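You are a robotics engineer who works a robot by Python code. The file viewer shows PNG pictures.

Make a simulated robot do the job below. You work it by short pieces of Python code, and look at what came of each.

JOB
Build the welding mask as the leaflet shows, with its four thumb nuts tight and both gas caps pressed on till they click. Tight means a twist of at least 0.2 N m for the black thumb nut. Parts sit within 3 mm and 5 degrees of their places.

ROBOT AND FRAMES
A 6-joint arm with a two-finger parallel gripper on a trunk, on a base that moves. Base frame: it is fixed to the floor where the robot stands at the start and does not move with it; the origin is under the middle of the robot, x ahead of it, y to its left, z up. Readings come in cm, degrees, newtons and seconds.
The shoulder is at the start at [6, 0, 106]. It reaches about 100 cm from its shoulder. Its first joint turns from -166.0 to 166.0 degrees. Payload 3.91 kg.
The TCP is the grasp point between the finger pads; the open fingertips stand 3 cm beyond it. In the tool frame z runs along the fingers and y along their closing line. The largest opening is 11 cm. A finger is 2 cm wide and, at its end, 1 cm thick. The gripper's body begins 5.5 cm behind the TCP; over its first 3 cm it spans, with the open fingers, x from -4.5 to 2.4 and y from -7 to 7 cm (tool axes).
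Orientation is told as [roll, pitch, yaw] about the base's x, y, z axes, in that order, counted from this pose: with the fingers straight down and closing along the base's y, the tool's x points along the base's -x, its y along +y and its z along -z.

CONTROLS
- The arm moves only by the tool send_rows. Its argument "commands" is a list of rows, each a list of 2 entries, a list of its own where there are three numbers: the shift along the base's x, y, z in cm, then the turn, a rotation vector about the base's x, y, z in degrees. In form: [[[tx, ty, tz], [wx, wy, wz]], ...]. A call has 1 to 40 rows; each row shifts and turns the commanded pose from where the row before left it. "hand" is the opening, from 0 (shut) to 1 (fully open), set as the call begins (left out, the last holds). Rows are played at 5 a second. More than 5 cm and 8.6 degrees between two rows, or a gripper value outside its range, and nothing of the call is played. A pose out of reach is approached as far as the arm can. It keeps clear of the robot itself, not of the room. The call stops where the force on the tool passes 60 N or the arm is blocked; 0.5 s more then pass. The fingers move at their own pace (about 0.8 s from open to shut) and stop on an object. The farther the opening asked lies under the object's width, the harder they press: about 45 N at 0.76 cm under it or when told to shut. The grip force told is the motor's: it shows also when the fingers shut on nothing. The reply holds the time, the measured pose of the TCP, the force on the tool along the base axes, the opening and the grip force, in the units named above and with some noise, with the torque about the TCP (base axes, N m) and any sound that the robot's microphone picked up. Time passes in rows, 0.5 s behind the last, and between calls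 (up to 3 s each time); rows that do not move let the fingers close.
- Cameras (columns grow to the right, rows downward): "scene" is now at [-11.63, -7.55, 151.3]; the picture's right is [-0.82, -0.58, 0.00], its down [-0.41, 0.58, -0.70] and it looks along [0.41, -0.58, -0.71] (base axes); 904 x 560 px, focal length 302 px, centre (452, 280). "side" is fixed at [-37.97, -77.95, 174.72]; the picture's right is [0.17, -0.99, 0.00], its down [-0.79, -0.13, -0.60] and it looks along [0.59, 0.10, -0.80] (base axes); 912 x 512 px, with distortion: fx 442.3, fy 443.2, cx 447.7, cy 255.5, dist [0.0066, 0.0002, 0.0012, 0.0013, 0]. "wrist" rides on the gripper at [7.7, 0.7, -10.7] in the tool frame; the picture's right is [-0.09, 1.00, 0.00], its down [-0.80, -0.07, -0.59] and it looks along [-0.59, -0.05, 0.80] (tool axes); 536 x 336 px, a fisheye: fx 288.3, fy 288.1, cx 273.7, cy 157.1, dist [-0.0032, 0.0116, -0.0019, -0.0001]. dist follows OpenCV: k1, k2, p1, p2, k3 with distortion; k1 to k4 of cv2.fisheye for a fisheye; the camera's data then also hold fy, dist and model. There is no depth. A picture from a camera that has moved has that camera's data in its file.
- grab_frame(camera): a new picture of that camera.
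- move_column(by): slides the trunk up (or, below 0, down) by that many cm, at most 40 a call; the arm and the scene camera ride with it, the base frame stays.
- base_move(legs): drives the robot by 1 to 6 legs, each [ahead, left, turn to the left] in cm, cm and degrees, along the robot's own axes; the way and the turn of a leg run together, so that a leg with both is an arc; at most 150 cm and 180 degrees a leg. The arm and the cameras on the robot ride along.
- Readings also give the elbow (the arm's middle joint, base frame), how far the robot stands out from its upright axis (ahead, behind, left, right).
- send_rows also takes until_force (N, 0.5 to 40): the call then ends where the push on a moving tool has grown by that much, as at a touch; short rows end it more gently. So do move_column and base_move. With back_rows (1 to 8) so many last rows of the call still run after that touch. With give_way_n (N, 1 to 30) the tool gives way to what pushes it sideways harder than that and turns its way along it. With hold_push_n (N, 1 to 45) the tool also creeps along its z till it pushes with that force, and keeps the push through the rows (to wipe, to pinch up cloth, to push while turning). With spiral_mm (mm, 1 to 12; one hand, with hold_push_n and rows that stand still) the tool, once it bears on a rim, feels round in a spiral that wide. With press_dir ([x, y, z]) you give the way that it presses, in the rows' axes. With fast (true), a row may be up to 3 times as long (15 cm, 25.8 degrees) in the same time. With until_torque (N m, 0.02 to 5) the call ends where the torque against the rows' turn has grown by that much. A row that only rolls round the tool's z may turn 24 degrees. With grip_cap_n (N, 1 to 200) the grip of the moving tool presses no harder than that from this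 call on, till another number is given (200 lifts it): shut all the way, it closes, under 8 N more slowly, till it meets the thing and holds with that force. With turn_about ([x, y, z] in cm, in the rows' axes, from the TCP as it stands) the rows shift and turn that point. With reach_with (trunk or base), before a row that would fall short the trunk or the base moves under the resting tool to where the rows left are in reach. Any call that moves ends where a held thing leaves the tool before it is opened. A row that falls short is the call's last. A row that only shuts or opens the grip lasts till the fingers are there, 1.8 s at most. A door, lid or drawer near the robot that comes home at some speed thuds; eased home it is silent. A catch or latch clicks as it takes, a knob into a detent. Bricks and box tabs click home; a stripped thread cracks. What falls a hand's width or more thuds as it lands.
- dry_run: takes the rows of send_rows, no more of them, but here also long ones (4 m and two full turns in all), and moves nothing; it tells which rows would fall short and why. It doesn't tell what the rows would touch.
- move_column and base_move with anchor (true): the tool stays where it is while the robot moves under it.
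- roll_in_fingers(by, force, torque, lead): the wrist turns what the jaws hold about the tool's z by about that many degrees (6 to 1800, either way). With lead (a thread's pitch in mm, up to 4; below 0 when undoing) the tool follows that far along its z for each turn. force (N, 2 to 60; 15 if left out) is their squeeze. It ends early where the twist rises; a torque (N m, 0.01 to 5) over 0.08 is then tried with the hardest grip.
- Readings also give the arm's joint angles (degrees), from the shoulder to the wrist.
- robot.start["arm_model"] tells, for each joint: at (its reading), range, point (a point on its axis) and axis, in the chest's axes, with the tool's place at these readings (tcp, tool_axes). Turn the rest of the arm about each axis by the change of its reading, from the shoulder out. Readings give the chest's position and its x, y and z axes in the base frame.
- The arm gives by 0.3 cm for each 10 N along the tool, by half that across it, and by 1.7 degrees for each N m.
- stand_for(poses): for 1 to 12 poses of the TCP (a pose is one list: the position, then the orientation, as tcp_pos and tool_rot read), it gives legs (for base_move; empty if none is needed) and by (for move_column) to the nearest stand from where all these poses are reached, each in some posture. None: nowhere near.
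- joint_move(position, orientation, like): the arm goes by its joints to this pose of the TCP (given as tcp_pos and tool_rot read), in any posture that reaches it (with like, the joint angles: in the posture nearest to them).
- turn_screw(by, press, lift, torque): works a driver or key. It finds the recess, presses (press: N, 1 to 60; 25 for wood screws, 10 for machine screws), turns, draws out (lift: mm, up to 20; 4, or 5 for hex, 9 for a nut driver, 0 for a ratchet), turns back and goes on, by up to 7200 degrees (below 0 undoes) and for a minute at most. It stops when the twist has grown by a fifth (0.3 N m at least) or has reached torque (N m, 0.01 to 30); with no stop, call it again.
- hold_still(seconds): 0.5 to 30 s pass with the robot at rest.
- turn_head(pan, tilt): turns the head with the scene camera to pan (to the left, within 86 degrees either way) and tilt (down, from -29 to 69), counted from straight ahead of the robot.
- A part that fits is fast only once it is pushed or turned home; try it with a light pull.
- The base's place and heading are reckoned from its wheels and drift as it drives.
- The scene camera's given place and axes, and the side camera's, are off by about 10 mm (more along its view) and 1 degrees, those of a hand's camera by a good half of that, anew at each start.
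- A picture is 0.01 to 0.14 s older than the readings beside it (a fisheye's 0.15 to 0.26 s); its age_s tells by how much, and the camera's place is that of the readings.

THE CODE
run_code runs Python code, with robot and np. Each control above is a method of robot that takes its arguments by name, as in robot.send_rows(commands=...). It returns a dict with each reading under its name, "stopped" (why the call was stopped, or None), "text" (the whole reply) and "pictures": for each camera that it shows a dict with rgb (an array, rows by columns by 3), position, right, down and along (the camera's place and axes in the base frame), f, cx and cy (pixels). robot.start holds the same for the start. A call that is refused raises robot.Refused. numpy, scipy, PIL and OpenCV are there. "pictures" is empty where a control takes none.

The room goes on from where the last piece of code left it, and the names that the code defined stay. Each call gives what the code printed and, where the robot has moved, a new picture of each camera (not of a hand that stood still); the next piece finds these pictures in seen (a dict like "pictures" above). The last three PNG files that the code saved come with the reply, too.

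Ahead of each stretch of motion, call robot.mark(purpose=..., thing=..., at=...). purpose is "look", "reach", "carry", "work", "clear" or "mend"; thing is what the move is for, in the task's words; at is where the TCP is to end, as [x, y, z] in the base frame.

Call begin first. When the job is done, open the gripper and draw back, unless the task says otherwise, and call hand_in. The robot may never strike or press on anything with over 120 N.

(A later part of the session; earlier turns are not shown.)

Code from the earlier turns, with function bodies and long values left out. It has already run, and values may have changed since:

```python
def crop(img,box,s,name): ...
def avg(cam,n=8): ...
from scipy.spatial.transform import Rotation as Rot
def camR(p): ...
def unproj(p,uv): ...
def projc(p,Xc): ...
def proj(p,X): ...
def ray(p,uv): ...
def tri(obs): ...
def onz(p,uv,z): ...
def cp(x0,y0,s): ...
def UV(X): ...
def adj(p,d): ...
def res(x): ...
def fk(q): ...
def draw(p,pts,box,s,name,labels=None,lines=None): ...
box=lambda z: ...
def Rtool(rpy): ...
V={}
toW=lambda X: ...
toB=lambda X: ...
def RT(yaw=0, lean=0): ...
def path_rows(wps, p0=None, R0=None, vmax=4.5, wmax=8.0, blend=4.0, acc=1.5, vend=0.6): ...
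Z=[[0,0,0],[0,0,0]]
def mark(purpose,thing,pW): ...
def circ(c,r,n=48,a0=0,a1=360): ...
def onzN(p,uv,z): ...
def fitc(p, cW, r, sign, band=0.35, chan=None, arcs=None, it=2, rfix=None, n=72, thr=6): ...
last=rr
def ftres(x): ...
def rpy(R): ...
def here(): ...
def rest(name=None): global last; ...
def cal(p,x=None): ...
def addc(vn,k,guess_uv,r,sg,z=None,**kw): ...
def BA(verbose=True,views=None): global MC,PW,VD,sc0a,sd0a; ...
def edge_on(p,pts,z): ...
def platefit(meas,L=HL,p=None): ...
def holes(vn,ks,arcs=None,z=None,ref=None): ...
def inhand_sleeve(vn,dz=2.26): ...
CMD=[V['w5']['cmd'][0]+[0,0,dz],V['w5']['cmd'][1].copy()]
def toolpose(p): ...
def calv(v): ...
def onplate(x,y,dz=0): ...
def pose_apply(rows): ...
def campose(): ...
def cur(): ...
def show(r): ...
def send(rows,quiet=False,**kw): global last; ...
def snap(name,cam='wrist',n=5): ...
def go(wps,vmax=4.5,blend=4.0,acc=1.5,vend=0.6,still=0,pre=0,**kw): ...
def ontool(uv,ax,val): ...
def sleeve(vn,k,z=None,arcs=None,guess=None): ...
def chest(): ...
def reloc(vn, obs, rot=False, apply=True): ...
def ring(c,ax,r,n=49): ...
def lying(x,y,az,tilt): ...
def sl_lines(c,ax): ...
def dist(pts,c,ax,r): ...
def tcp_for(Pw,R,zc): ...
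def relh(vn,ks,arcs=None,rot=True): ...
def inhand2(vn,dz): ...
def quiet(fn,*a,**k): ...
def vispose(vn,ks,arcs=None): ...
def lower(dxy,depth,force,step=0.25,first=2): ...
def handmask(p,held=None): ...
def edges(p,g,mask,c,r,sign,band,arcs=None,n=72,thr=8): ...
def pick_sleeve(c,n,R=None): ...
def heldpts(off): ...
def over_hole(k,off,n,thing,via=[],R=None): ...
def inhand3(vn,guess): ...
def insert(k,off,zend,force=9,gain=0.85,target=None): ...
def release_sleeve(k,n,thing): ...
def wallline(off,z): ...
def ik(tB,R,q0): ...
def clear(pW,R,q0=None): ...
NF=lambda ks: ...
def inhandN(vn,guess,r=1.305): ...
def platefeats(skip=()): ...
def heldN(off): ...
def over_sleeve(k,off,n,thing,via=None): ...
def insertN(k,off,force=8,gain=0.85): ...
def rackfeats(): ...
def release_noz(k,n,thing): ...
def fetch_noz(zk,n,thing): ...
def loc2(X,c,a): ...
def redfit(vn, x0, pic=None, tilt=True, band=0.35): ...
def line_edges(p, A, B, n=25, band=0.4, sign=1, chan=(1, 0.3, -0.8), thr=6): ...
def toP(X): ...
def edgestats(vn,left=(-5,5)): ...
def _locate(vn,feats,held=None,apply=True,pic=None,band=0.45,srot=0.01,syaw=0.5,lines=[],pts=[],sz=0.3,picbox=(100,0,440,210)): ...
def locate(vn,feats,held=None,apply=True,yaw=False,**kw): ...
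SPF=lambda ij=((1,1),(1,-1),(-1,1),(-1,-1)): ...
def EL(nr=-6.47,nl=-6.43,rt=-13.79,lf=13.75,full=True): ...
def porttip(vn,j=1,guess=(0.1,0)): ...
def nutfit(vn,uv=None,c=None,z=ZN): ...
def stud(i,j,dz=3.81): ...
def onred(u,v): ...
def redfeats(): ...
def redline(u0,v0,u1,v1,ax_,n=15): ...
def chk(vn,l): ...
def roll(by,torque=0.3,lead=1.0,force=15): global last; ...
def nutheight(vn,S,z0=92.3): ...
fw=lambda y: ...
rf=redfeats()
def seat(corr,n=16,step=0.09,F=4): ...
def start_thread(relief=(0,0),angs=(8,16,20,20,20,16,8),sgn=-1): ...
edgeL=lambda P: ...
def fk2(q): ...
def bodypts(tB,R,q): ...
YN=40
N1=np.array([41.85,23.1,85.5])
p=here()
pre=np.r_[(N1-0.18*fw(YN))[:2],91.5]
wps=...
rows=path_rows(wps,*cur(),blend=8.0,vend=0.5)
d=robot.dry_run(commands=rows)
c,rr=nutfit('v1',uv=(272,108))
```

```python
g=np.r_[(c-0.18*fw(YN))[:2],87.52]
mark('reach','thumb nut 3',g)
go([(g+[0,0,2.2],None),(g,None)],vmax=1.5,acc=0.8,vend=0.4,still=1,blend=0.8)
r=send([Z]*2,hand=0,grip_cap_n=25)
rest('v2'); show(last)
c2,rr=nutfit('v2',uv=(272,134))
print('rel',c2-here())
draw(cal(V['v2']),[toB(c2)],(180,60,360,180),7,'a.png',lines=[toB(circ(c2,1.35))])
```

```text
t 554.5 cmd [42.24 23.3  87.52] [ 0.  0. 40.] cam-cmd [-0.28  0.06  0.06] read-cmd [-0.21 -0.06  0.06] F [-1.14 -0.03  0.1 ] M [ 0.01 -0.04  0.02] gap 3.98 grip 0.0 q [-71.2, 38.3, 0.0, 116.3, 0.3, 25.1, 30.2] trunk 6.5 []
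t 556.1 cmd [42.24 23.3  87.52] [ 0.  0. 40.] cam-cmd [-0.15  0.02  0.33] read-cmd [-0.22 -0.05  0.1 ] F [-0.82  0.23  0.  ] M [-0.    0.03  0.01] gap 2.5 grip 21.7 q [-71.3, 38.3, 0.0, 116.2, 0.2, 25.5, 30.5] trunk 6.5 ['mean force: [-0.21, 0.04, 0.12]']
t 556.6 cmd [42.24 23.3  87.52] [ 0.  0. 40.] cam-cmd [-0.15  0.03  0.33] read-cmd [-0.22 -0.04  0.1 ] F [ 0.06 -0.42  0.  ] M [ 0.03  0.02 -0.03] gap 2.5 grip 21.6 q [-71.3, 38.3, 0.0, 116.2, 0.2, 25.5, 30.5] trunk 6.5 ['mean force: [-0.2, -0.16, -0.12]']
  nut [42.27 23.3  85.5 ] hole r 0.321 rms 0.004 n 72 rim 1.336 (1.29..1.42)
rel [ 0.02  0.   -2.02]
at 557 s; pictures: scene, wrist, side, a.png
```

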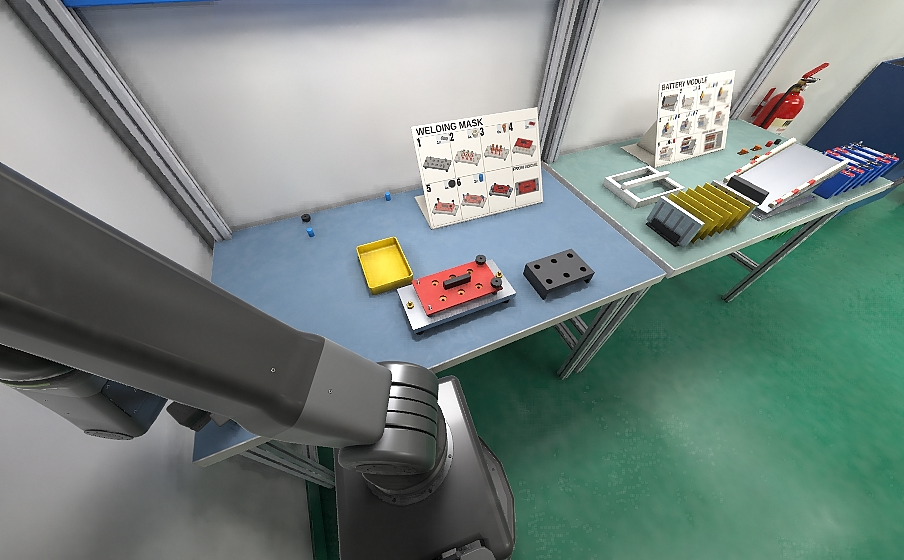

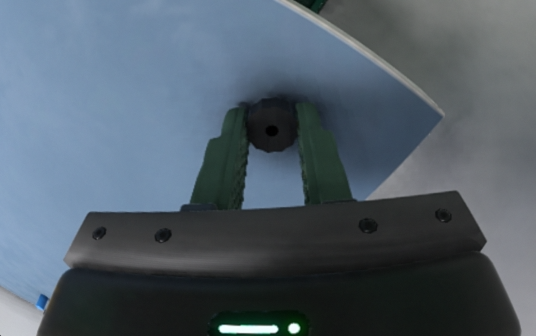

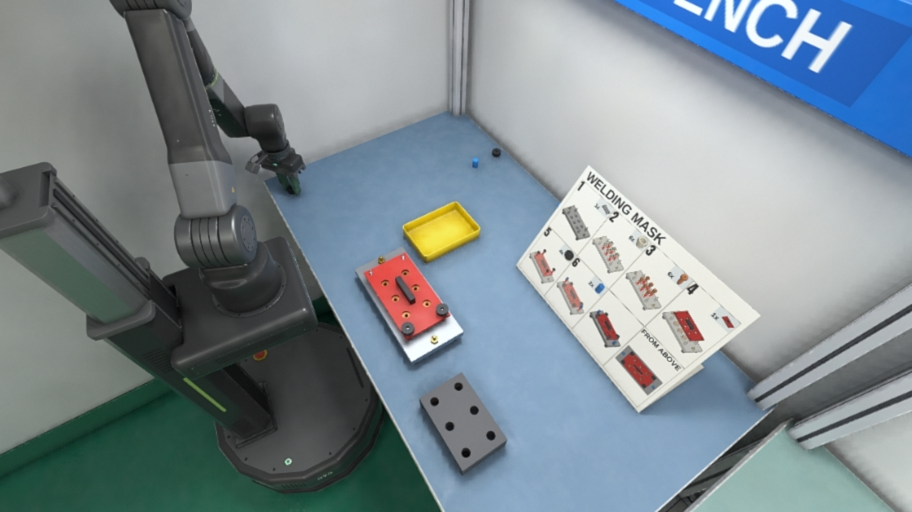

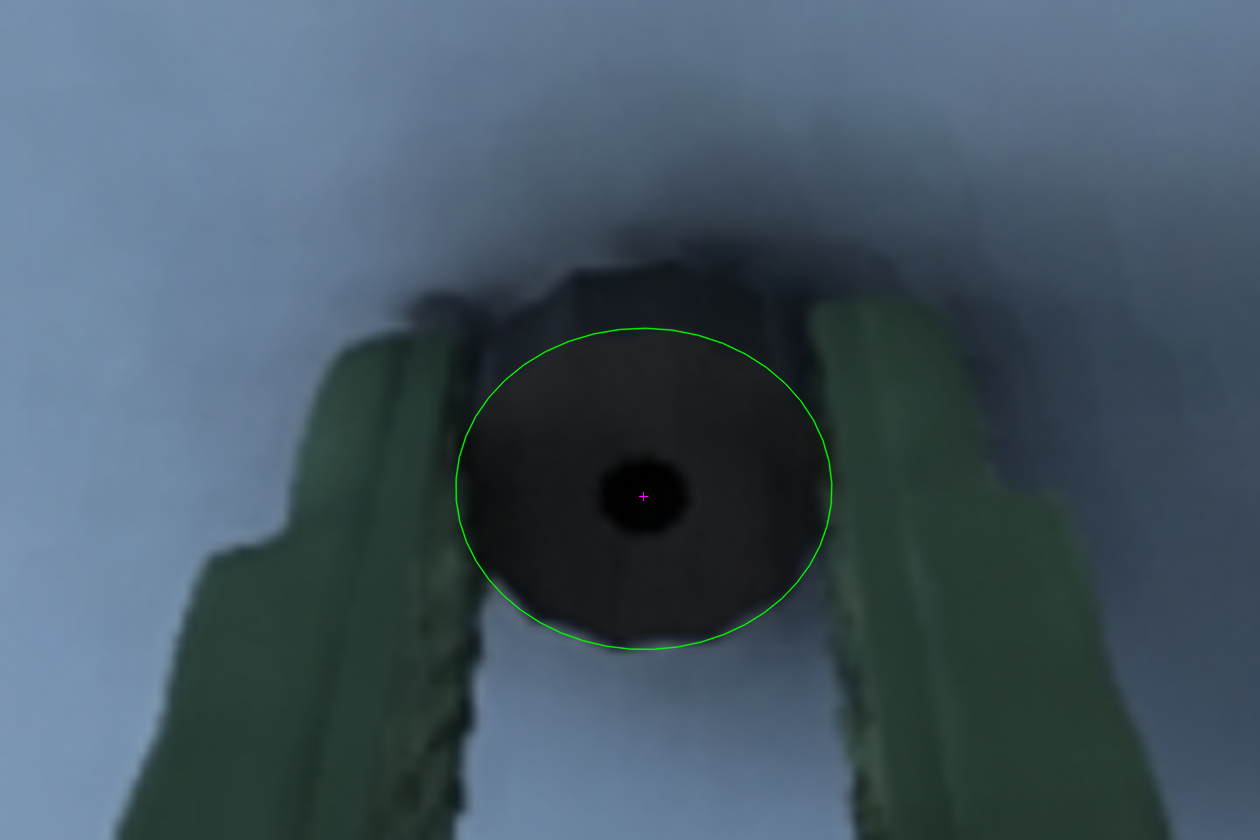

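```python
off=c2-here(); S=stud(-1,1)
h=np.r_[(S-off)[:2],95.8]; p=here()
mark('carry','thumb nut 3',np.r_[h[:2],94.5])
go([(np.r_[p[:2]+[0.8,-1.2],93.0],None),(np.array([53,3,97.]),None),(np.r_[h[:2]+[0.1,0.6],97.6],None),(h,None)],blend=8.0,vend=0.4,acc=1.2,still=2)
rest('v3')
draw(cal(V['v3']),[toB(S),toB(stud(1,1))],(0,0,400,210),4,'a.png',lines=[toB(circ(f[0],f[1])) for f in redfeats()])
```

```text
t 560.7 cmd [ 50.92 -17.95  95.8 ] [ 0.  0. 40.] cam-cmd [-0.09 -0.03  0.12] read-cmd [-0.05 -0.05  0.09] F [0.1 0.3 0.4] M [-0.01  0.03  0.  ] gap 2.5 grip 21.7 q [10.1, 19.9, 0.0, 123.0, -0.1, 37.2, -50.7] trunk 6.5 ['mean force: [-0.03, -0.13, -0.08]']
at 561 s; pictures: scene, wrist, side, a.png
```

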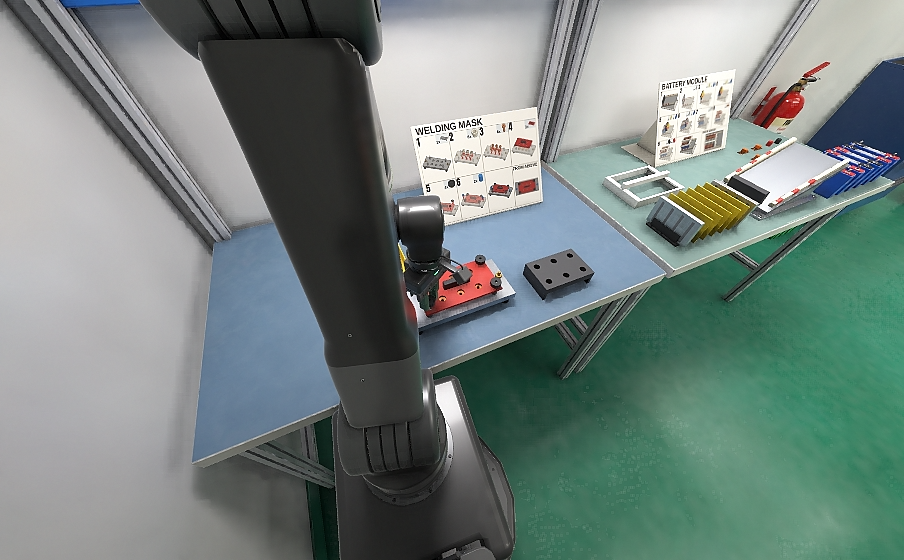

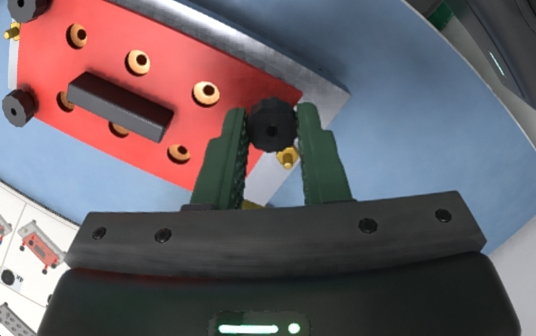

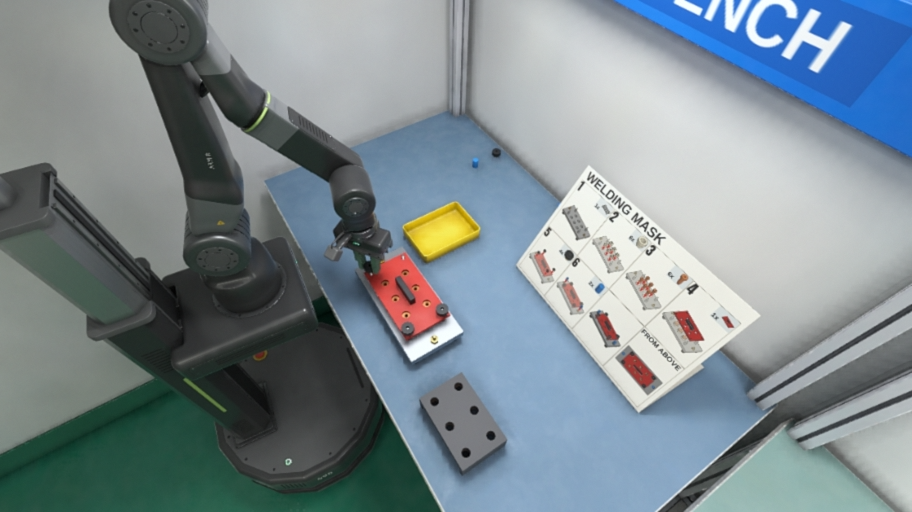

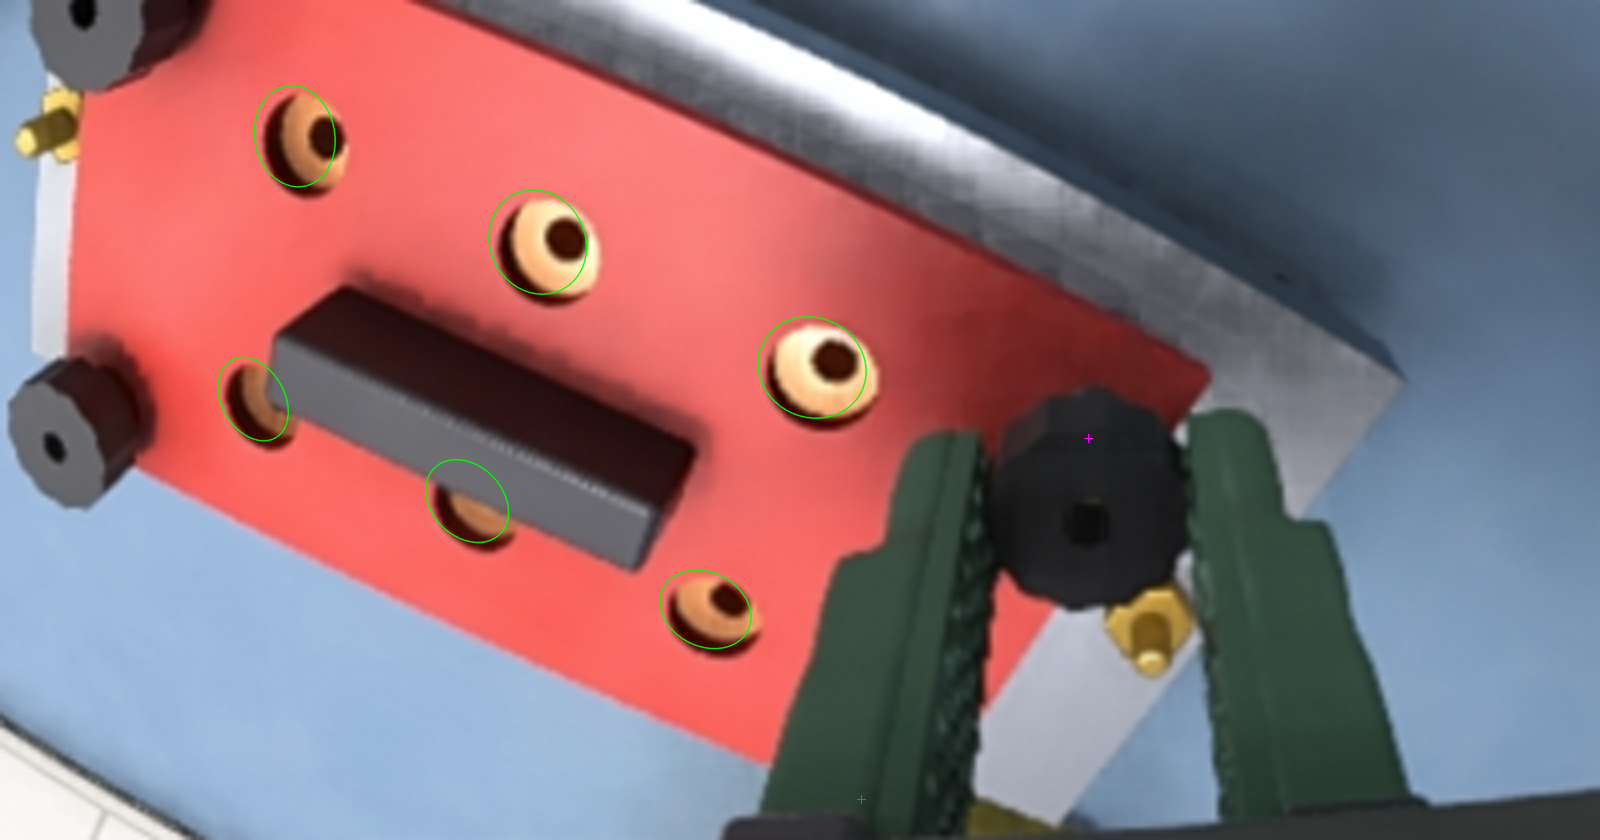

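```python
V['v3']['cmd']=(V['v3']['cmd'][0]+toB(np.array([0.0,-0.2,0])),V['v3']['cmd'][1])
fe=[rf[i] for i in (0,1,2,5)]
LE=[redline(5.45,-6,5.45,6,0,20),redline(0.5,10.0,2.8,10.0,1,8),((-6.3,13.755,0),(-3.5,13.755,0),1,(1,0,-1),0.3,10),((2.5,13.755,0),(5.5,13.755,0),1,(1,0,-1),0.3,10),((-6.43,2,0),(-6.43,12,0),0,(0.33,0.33,0.33),0.3,15)]
c0=(CMD[0].copy(),CMD[1].copy())
x=locate('v3',fe,lines=LE,pic='a.png',picbox=(0,0,400,210),apply=True,pts=[(stud(1,-1,4.43),np.array([13.3,111.3]),0.7),(stud(-1,-1,4.43),np.array([20.3,2.3]),0.7)])
c3,rr=nutfit('v3',c=here()+off)
print(here(),'nut',c3,'off',c3-here(),'stud',S,'corr',S-c3)
for vn in ['u6','r5','r4']:
    try:
        f=fitc(cal(V[vn]),S,0.22,1,band=0.2,it=3); print(vn,f['c'],f['r'],f['rms'])
    except Exception as e: print(vn,e)
```

```text
locate [-0.11 -0.04  0.01] [-0.    0.    0.18] n [72, 72, 72, 72, 20, 0, 0, 0, 3] med 0.013
  nut [ 50.85 -18.19  93.79] hole r 0.312 rms 0.009 n 72 rim 1.313 (1.27..1.38)
[ 50.81 -18.2   95.81] nut [ 50.85 -18.19  93.79] off [ 0.05  0.01 -2.02] stud [ 50.94 -17.95  91.42] corr [ 0.09  0.24 -2.37]
u6 [ 50.88 -18.38  91.42] 0.18718158816444194 0.012329108745563783
r5 [ 50.87 -18.05  91.42] 0.33967261910311886 0.02291974325674828
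r4 [ 50.96 -17.88  91.42] 0.3310819544311077 0.026835352969822868
at 561 s; pictures: a.png
```

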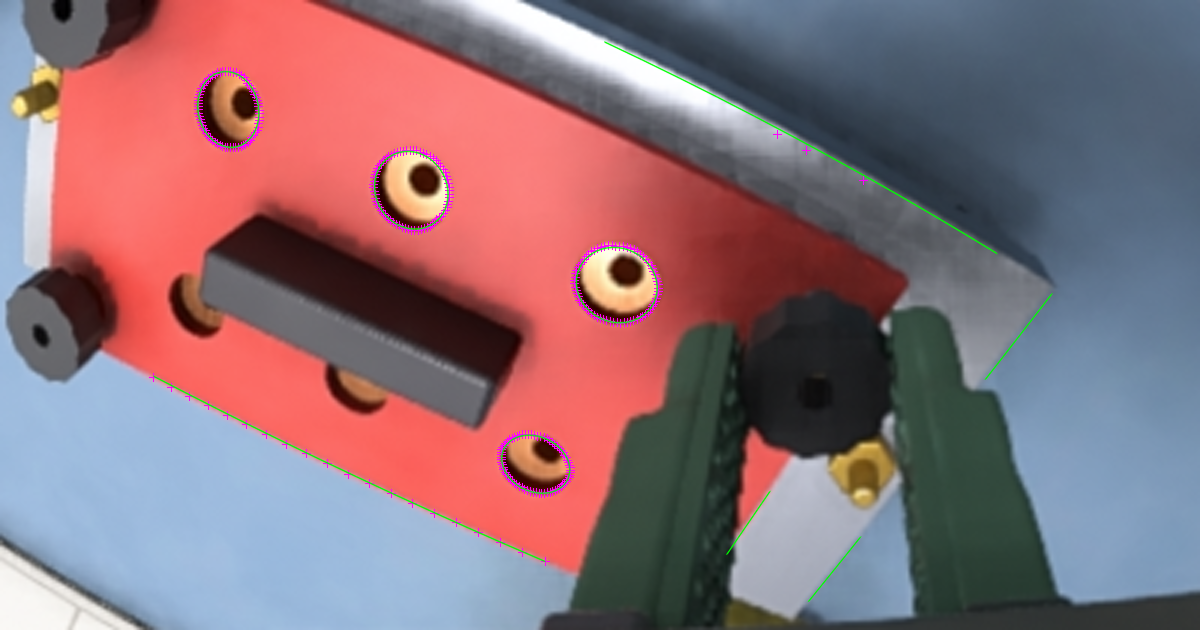

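```python
rows=[[toB(np.array([0.08,0.21,-0.15])).tolist(),[0,0,0]],[[0,0,-0.15],[0,0,0]]]+[[[0,0,-0.09],[0,0,0]]]*16
r=send(rows,until_force=4)
rest('v4'); show(last)
def loc3(vn):
    x=locate(vn,fe,lines=LE,apply=True)
    c4,rr=nutfit(vn,c=here()+off)
    print(here(),'nut',c4,'off',c4-here(),'stud',S,'corr',S-c4)
loc3('v4')
```

```text
t 564.7 cmd [ 50.89 -17.99  94.62] [ 0.  0. 40.] cam-cmd [-0.15  0.06  0.18] read-cmd [-0.18  0.23  0.04] F [1.7  0.61 1.5 ] M [ 0.04 -0.05  0.  ] gap 2.51 grip 26.3 q [9.8, 21.9, 0.0, 123.7, 0.2, 34.4, -50.7] trunk 6.5 ["stopped in row 15: the force on the tool changed by as much as was asked; the commanded pose now lies on the row's line, as far along as the tool got"]
t 565.2 cmd [ 50.89 -17.99  94.62] [ 0.  0. 40.] cam-cmd [-0.14  0.05  0.17] read-cmd [-0.17  0.23  0.04] F [ 1.92 -0.42  2.8 ] M [ 0.03 -0.01  0.05] gap 2.51 grip 26.6 q [9.9, 21.9, 0.0, 123.6, 0.2, 34.6, -50.8] trunk 6.5 ['mean force: [1.46, -1.0, 1.6]']
  locate [-0.07 -0.01 -0.05] [0.   0.   0.16] n [72, 72, 72, 72, 20, 0, 0, 0, 2] med 0.010
  nut [ 50.85 -17.99  92.55] hole r 0.284 rms 0.023 n 72 rim 1.298 (1.26..1.35)
[ 50.82 -18.    94.57] nut [ 50.85 -17.99  92.55] off [ 0.03  0.01 -2.02] stud [ 50.94 -17.95  91.42] corr [ 0.1   0.04 -1.14]
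at 565 s; pictures: scene, wrist, side
```

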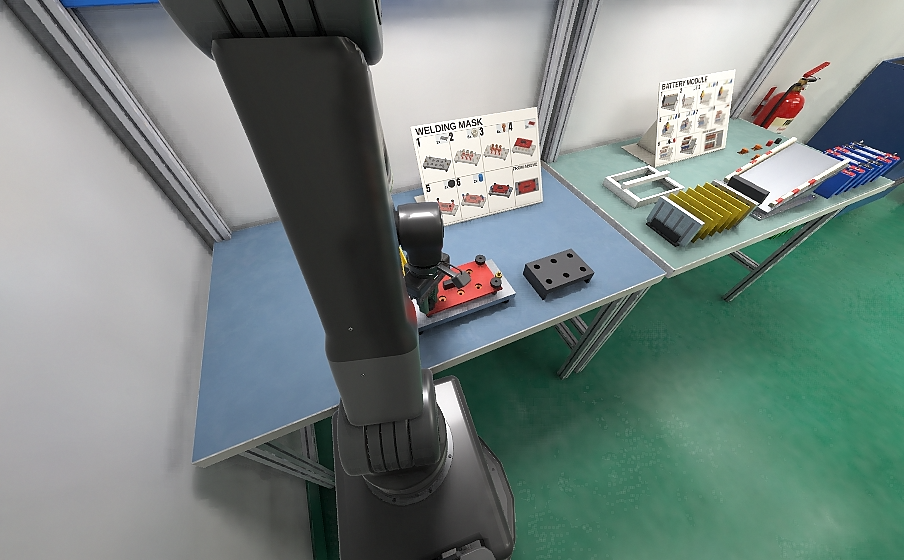

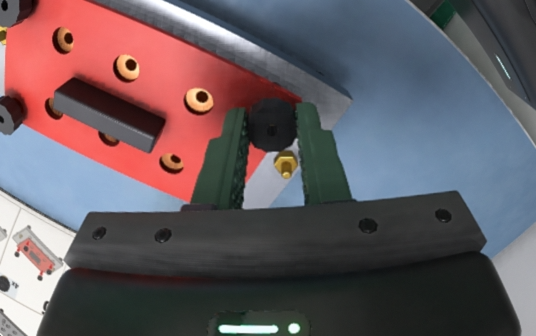

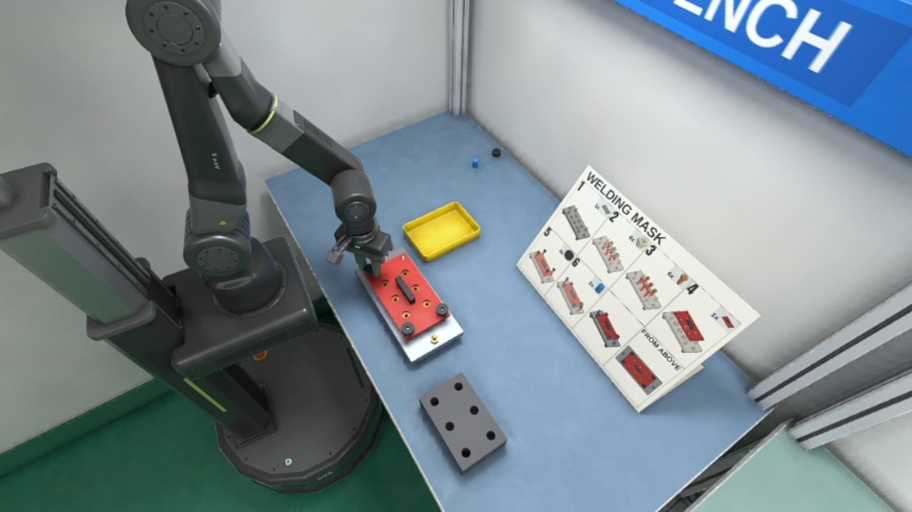

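```python
mark('work','thumb nut 3',here()+[0,0,-0.4])
def rollrows(total,vmax=23.5,acc=8):
    sg=np.sign(total); T=abs(total)
    for N in range(1,60):
        k=np.arange(N); v=np.minimum(np.minimum(acc*(k+1),acc*(N-k)),vmax)
        if v.sum()>=T: break
    v=v*T/v.sum(); ax=CMD[1][:,2]
    return [[[0,0,0],(ax*sg*a).tolist()] for a in v]   # + = clockwise from above
e=(off-0.2*fw(YN)); e[2]=0      # nut axis from the roll axis
rows=[[toB(np.array([0.03,0,0])).tolist(),[0,0,0]],Z]
ee=e.copy()
for a in [4]+[8.3]*12+[4]:
    e2=Rot.from_euler('z',-a,degrees=True).apply(ee); rows.append([toB(ee-e2).tolist(),[0,0,-a]]); ee=e2
r=send(rows+[Z],hold_push_n=4,until_torque=0.25)
print(r['stopped'],ee)
```

```text
t 568.7 cmd [ 50.79 -18.11  94.5 ] [  0.    0.  -67.6] cam-cmd [-0.08  0.24  0.21] read-cmd [-0.1   0.07  0.1 ] F [3.26 6.79 4.2 ] M [ 0.03  0.05 -0.01] gap 2.51 grip 26.2 q [10.2, 21.9, 0.0, 123.9, 0.1, 34.0, 56.2] trunk 6.5 []
None [-0.08  0.16  0.  ]
at 569 s; pictures: scene, wrist, side
```

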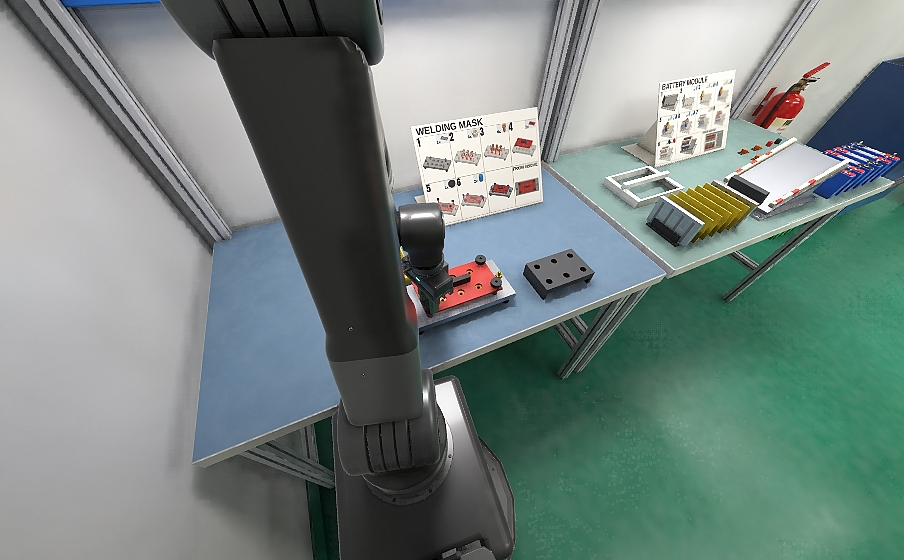

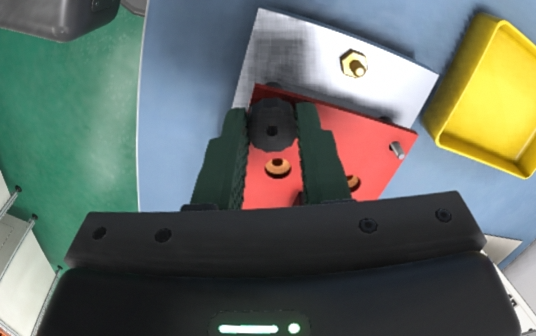

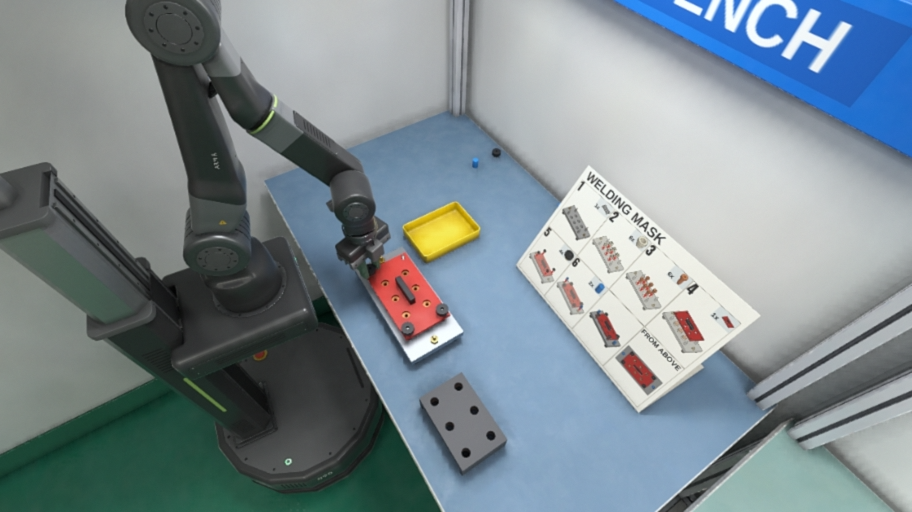

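```python
def stroke_back(to=-150,shift=(0,0,-0.08),hand=0.36):
    j7=last['joint angles'][6]
    rows=[Z,[toB(np.array(shift,float)).tolist(),[0,0,0]]]+rollrows(to-j7)
    return send(rows,hand=hand)
def stroke(to=150,cap=15,tq=0.12):
    j7=last['joint angles'][6]
    return send([Z]+rollrows(to-j7),hand=0,grip_cap_n=cap,until_torque=tq)
print(robot.dry_run(commands=rollrows(-150-last['joint angles'][6]))['text'])
r=stroke_back(shift=(-0.03,0.21,-0.03))
rest('v5')
c4,rr=nutfit('v5',uv=(272,133),z=here()[2]-2.0); y=rpy(CMD[1])[2]
print('off',c4-here(),'fw',(c4-here())@fw(y),'left',(c4-here())@fw(y+90))
```

```text
every row is in reach
t 572.8 cmd [ 50.76 -17.9   94.47] [  0.    0.  138.6] cam-cmd [-0.15 -0.15  0.24] read-cmd [-0.11  0.01  0.1 ] F [-1.3   0.09  0.7 ] M [-0.03 -0.02 -0.01] gap 4.01 grip 0.1 q [10.3, 22.1, 0.0, 123.7, 0.3, 34.5, -150.2] trunk 6.5 []
  nut [ 50.83 -17.71  92.47] hole r 0.276 rms 0.021 n 72 rim 1.359 (1.32..1.40)
off [ 0.07  0.19 -2.  ] fw 0.07602680462125672 left -0.1850084947780918
at 573 s; pictures: scene, wrist, side
```

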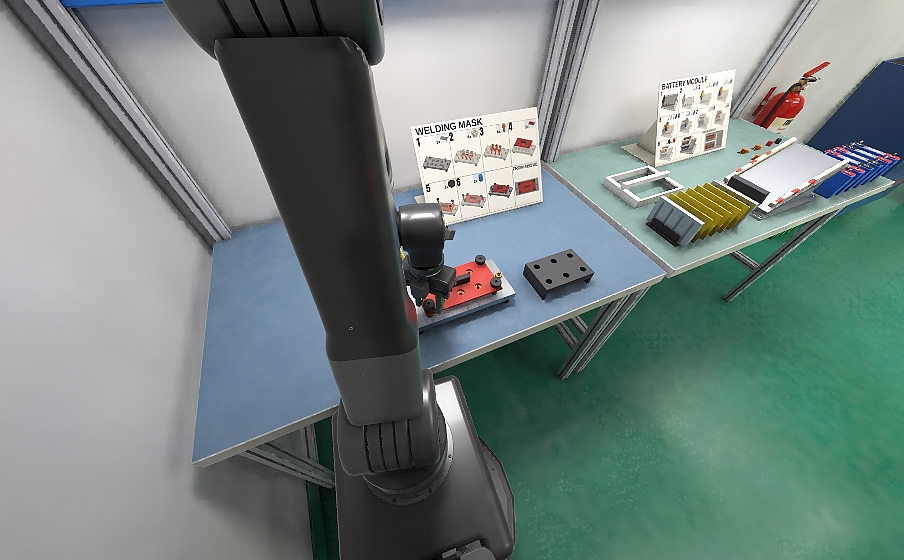

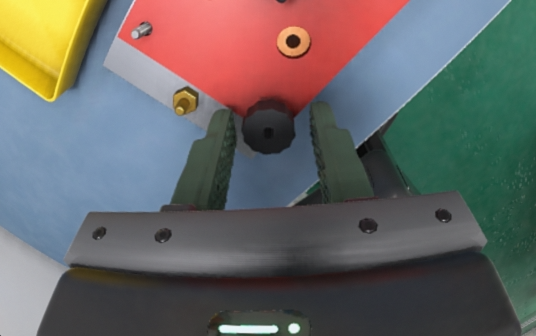

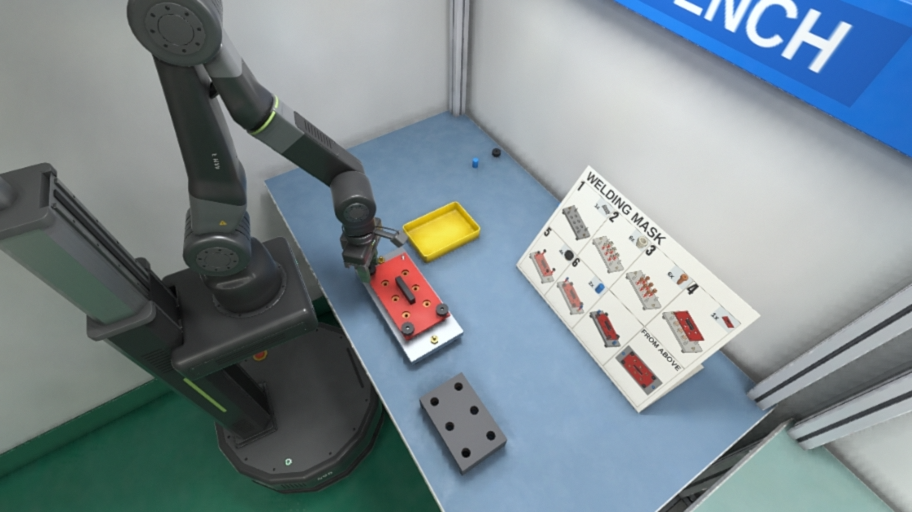

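```python
j7=last['joint angles'][6]
rows=[[toB(np.array([0.15,0.09,0])).tolist(),[0,0,0]],Z,Z,Z]+rollrows(150-j7)
r=send(rows,hand=0,grip_cap_n=15,until_torque=0.12)
print(r['stopped'])
if not r['stopped']:
    r=stroke_back()
    rest('v6')
    c4,rr=nutfit('v6',uv=(272,133),z=here()[2]-2.0); y=rpy(CMD[1])[2]
    print('off',c4-here(),'fw',(c4-here())@fw(y),'left',(c4-here())@fw(y+90))
```

```text
t 577.4 cmd [ 50.91 -17.81  94.47] [  0.    0.  198.6] cam-cmd [-0.12  0.01  0.18] read-cmd [-0.11 -0.09  0.03] F [-2.83 -1.14 -0.8 ] M [-0.04  0.04  0.01] gap 2.56 grip 13.1 q [9.8, 22.4, 0.0, 123.7, -0.2, 34.5, 151.3] trunk 6.5 []
None
t 581.4 cmd [ 50.91 -17.81  94.39] [  0.    0.  139.9] cam-cmd [-0.1   0.06  0.19] read-cmd [-0.11  0.1   0.02] F [0.39 0.7  0.2 ] M [ 0.01 -0.03  0.  ] gap 3.99 grip 0.0 q [9.6, 22.4, 0.0, 123.9, -0.3, 33.9, -150.4] trunk 6.5 []
  nut [ 50.74 -17.77  92.39] hole r 0.297 rms 0.016 n 72 rim 1.346 (1.31..1.39)
off [-0.17  0.04 -2.  ] fw 0.1602777406972365 left 0.07883165331345553
at 582 s; pictures: scene, wrist, side
```

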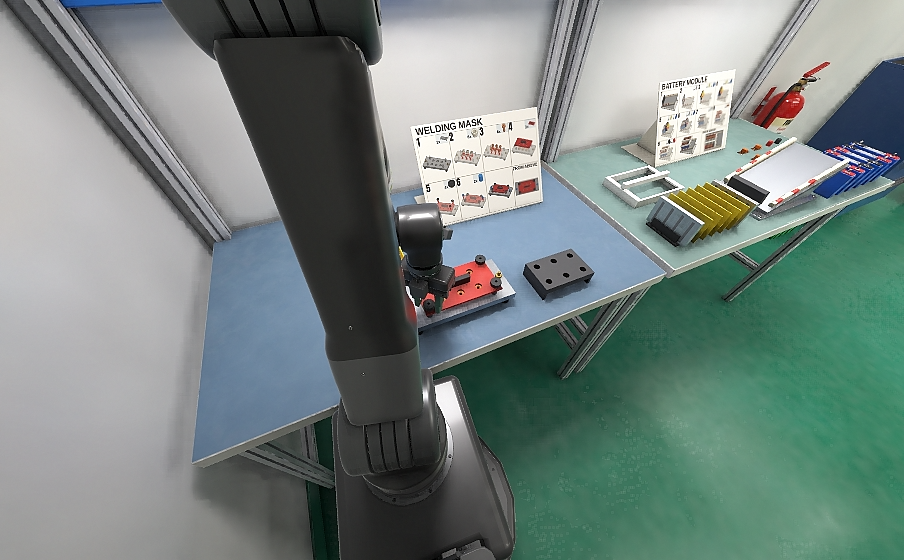

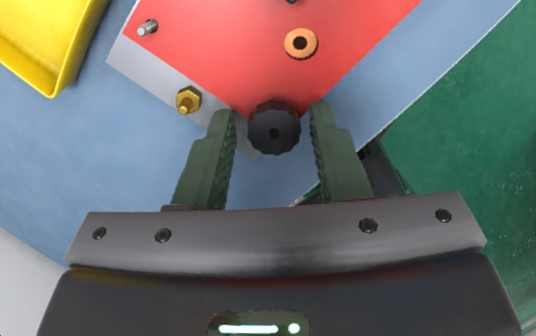

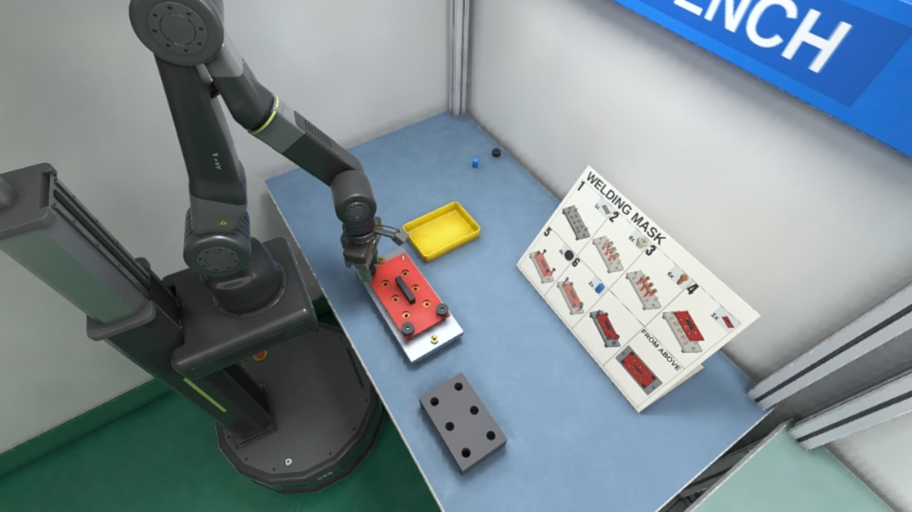

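```python
for k in range(4):
    r=stroke()
    if r['stopped'] or k==3: break
    stroke_back(shift=(-0.04,-0.04,-0.08) if k==0 else (0,0,-0.08))
print(k,r['stopped'])
snap('v7'); crop(V['v7']['rgb'],(180,60,360,180),7,'a.png')
```

```text
t 586.8 cmd [ 50.91 -17.81  94.39] [  0.    0.  199.7] cam-cmd [-0.27 -0.    0.09] read-cmd [-0.13 -0.06  0.1 ] F [-1.23  1.03  0.5 ] M [ 0.02  0.05 -0.02] gap 2.64 grip 12.6 q [9.8, 22.5, 0.0, 123.8, -0.2, 33.8, 149.7] trunk 6.5 []
t 591.1 cmd [ 50.87 -17.85  94.31] [  0.    0.  139.4] cam-cmd [-0.11 -0.07  0.24] read-cmd [-0.13 -0.01  0.14] F [ 0.18  0.24 -0.1 ] M [-0.03 -0.03  0.02] gap 3.91 grip 0.1 q [9.7, 22.4, 0.0, 123.9, -0.2, 34.2, -149.8] trunk 6.5 []
t 596.0 cmd [ 50.87 -17.85  94.31] [  0.    0.  199.6] cam-cmd [-0.07 -0.04  0.12] read-cmd [-0.19 -0.06 -0.06] F [ 0.91 -3.15  0.4 ] M [-0.08 -0.03  0.  ] gap 2.56 grip 11.5 q [9.7, 22.5, 0.0, 124.0, -0.2, 33.5, 150.0] trunk 6.5 []
t 600.2 cmd [ 50.87 -17.85  94.23] [  0.    0.  139.6] cam-cmd [-0.06 -0.16  0.01] read-cmd [-0.08 -0.17  0.04] F [ 0.22 -0.04 -0.7 ] M [-0.   -0.04  0.02] gap 3.96 grip 0.0 q [10.2, 22.9, 0.0, 123.6, 0.2, 33.8, -150.8] trunk 6.5 []
t 605.2 cmd [ 50.87 -17.85  94.23] [  0.    0.  198.8] cam-cmd [-0.19 -0.15 -0.  ] read-cmd [-0.09 -0.11 -0.06] F [-1.99  1.34 -0.2 ] M [-0.02 -0.05 -0.04] gap 2.52 grip 12.9 q [9.8, 22.8, 0.0, 124.1, -0.3, 33.3, 151.0] trunk 6.5 []
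t 609.6 cmd [ 50.87 -17.85  94.15] [  0.    0.  139.8] cam-cmd [-0.14  0.05  0.13] read-cmd [-0.05 -0.02  0.16] F [-0.78 -0.05  0.  ] M [ 0.01 -0.01 -0.01] gap 3.92 grip 0.0 q [9.9, 22.8, 0.0, 123.9, -0.2, 33.6, -150.4] trunk 6.5 []
t 613.5 cmd [ 50.87 -17.85  94.15] [  0.    0.  139.8] cam-cmd [-0.2  -0.1   0.09] read-cmd [-0.02 -0.01  0.11] F [-0.54 -0.22  0.6 ] M [-0.03  0.03 -0.03] gap 2.56 grip 12.6 q [9.9, 22.9, 0.0, 123.9, 0.0, 33.3, 25.1] trunk 6.5 ['stopped in row 11: the torque grew by the amount asked; the commanded pose is now the measured one']
3 stopped in row 11: the torque grew by the amount asked; the commanded pose is now the measured one
at 614 s; pictures: scene, wrist, side, a.png
```

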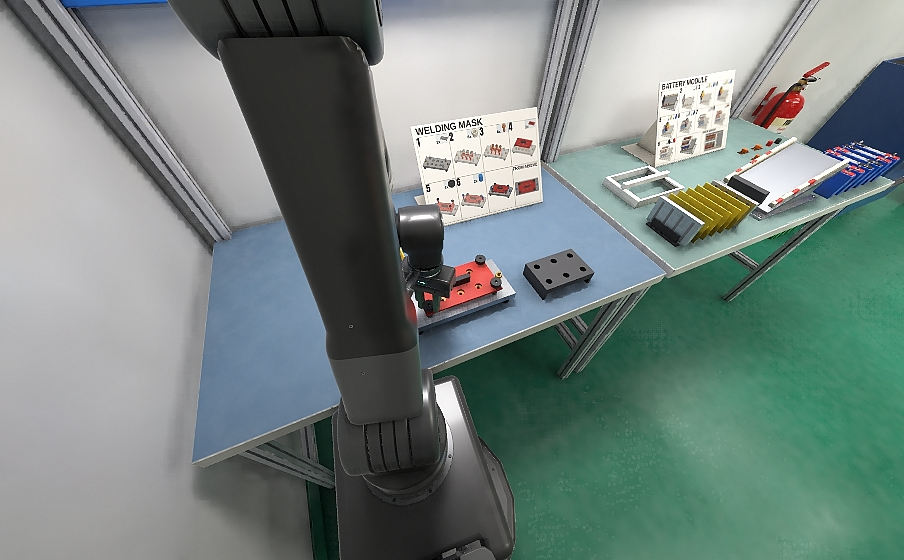

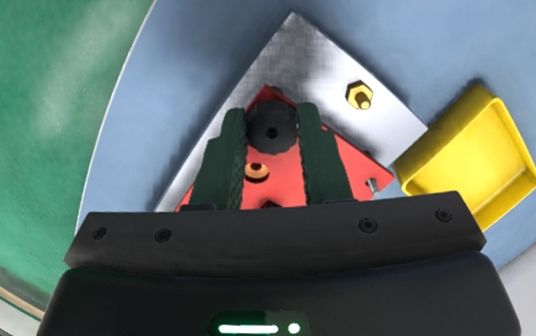

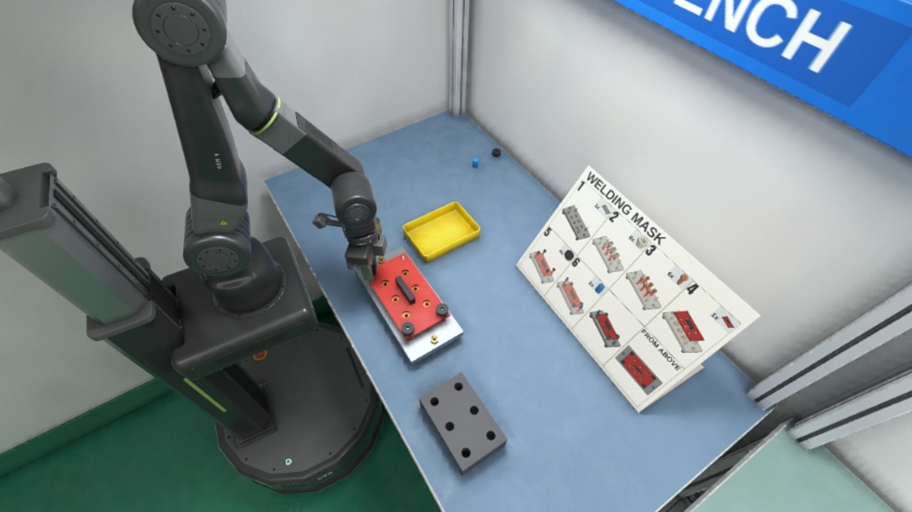

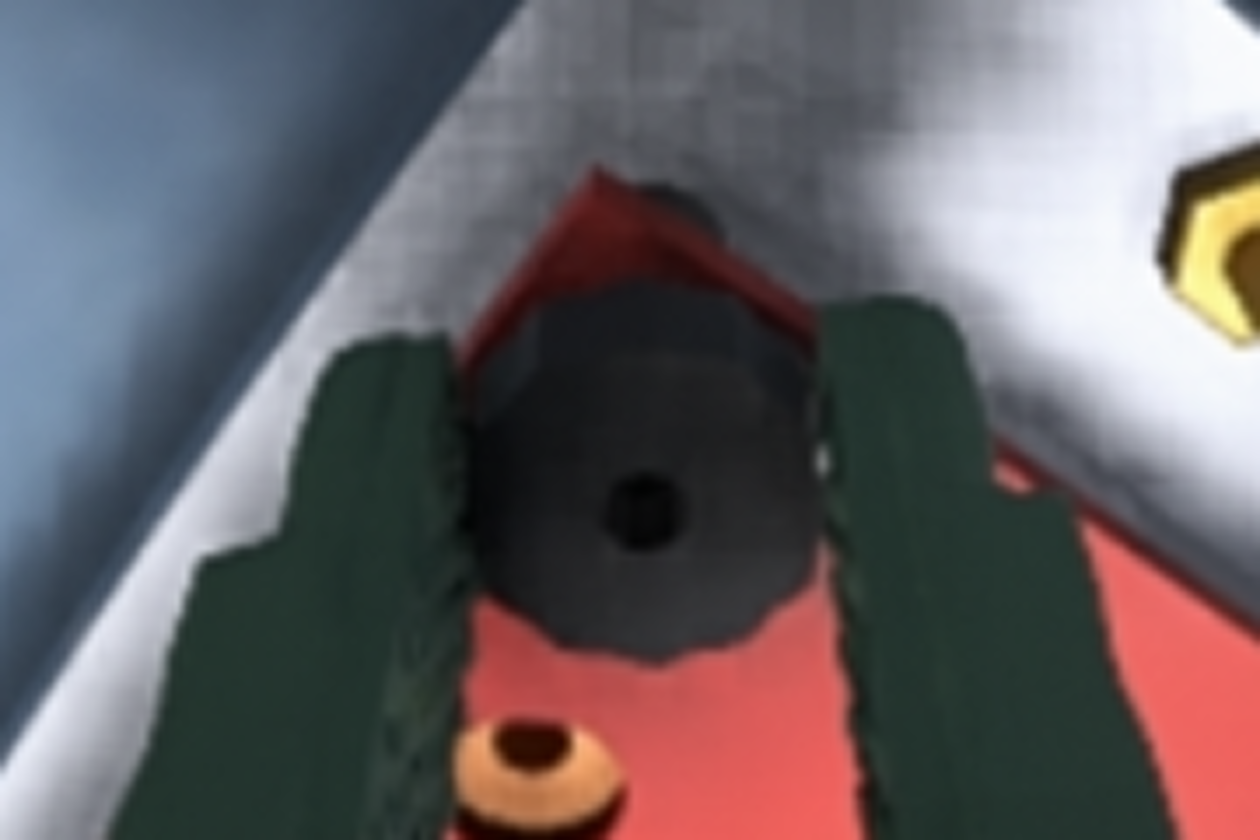

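```python
def syncR():
    CMD[1]=Rot.from_matrix(np.array([campose()[1],Rtool(last['tool_rot'])])).mean().as_matrix(); print('R',rpy(CMD[1]))
rest(); syncR(); snap('v8')
y=rpy(CMD[1])[2]
V['v8']['cmd']=(toB(np.r_[(S-0.14*fw(y))[:2],94.15]),CMD[1].copy())
LF=[((-6.3,13.755,0),(5.5,13.755,0),1,(0.33,0.33,0.33),0.3,20),((-6.43,4,0),(-6.43,13,0),0,(0.33,0.33,0.33),0.3,15),redline(2,10.0,4.5,10.0,1,8)]
f=fitc(cal(V['v8']),stud(1,1),0.2,1,band=0.3,it=3); print(f and f['uv'])
crop(V['v8']['rgb'],(330,60,440,210),8,'b.png')
draw(cal(V['v8']),toB(np.array([stud(1,1),onplate(0.05,12.33,1.89),stud(-1,1,4.43),onplate(-6.43,13.755),onplate(6.45,13.755)])),(130,0,450,220),5,'a.png',lines=[toB(circ(f[0],f[1])) for f in redfeats()])
```

```text
R [ -0.08   0.19 -35.74]
None
at 614 s; pictures: scene, wrist, side, b.png, a.png
```

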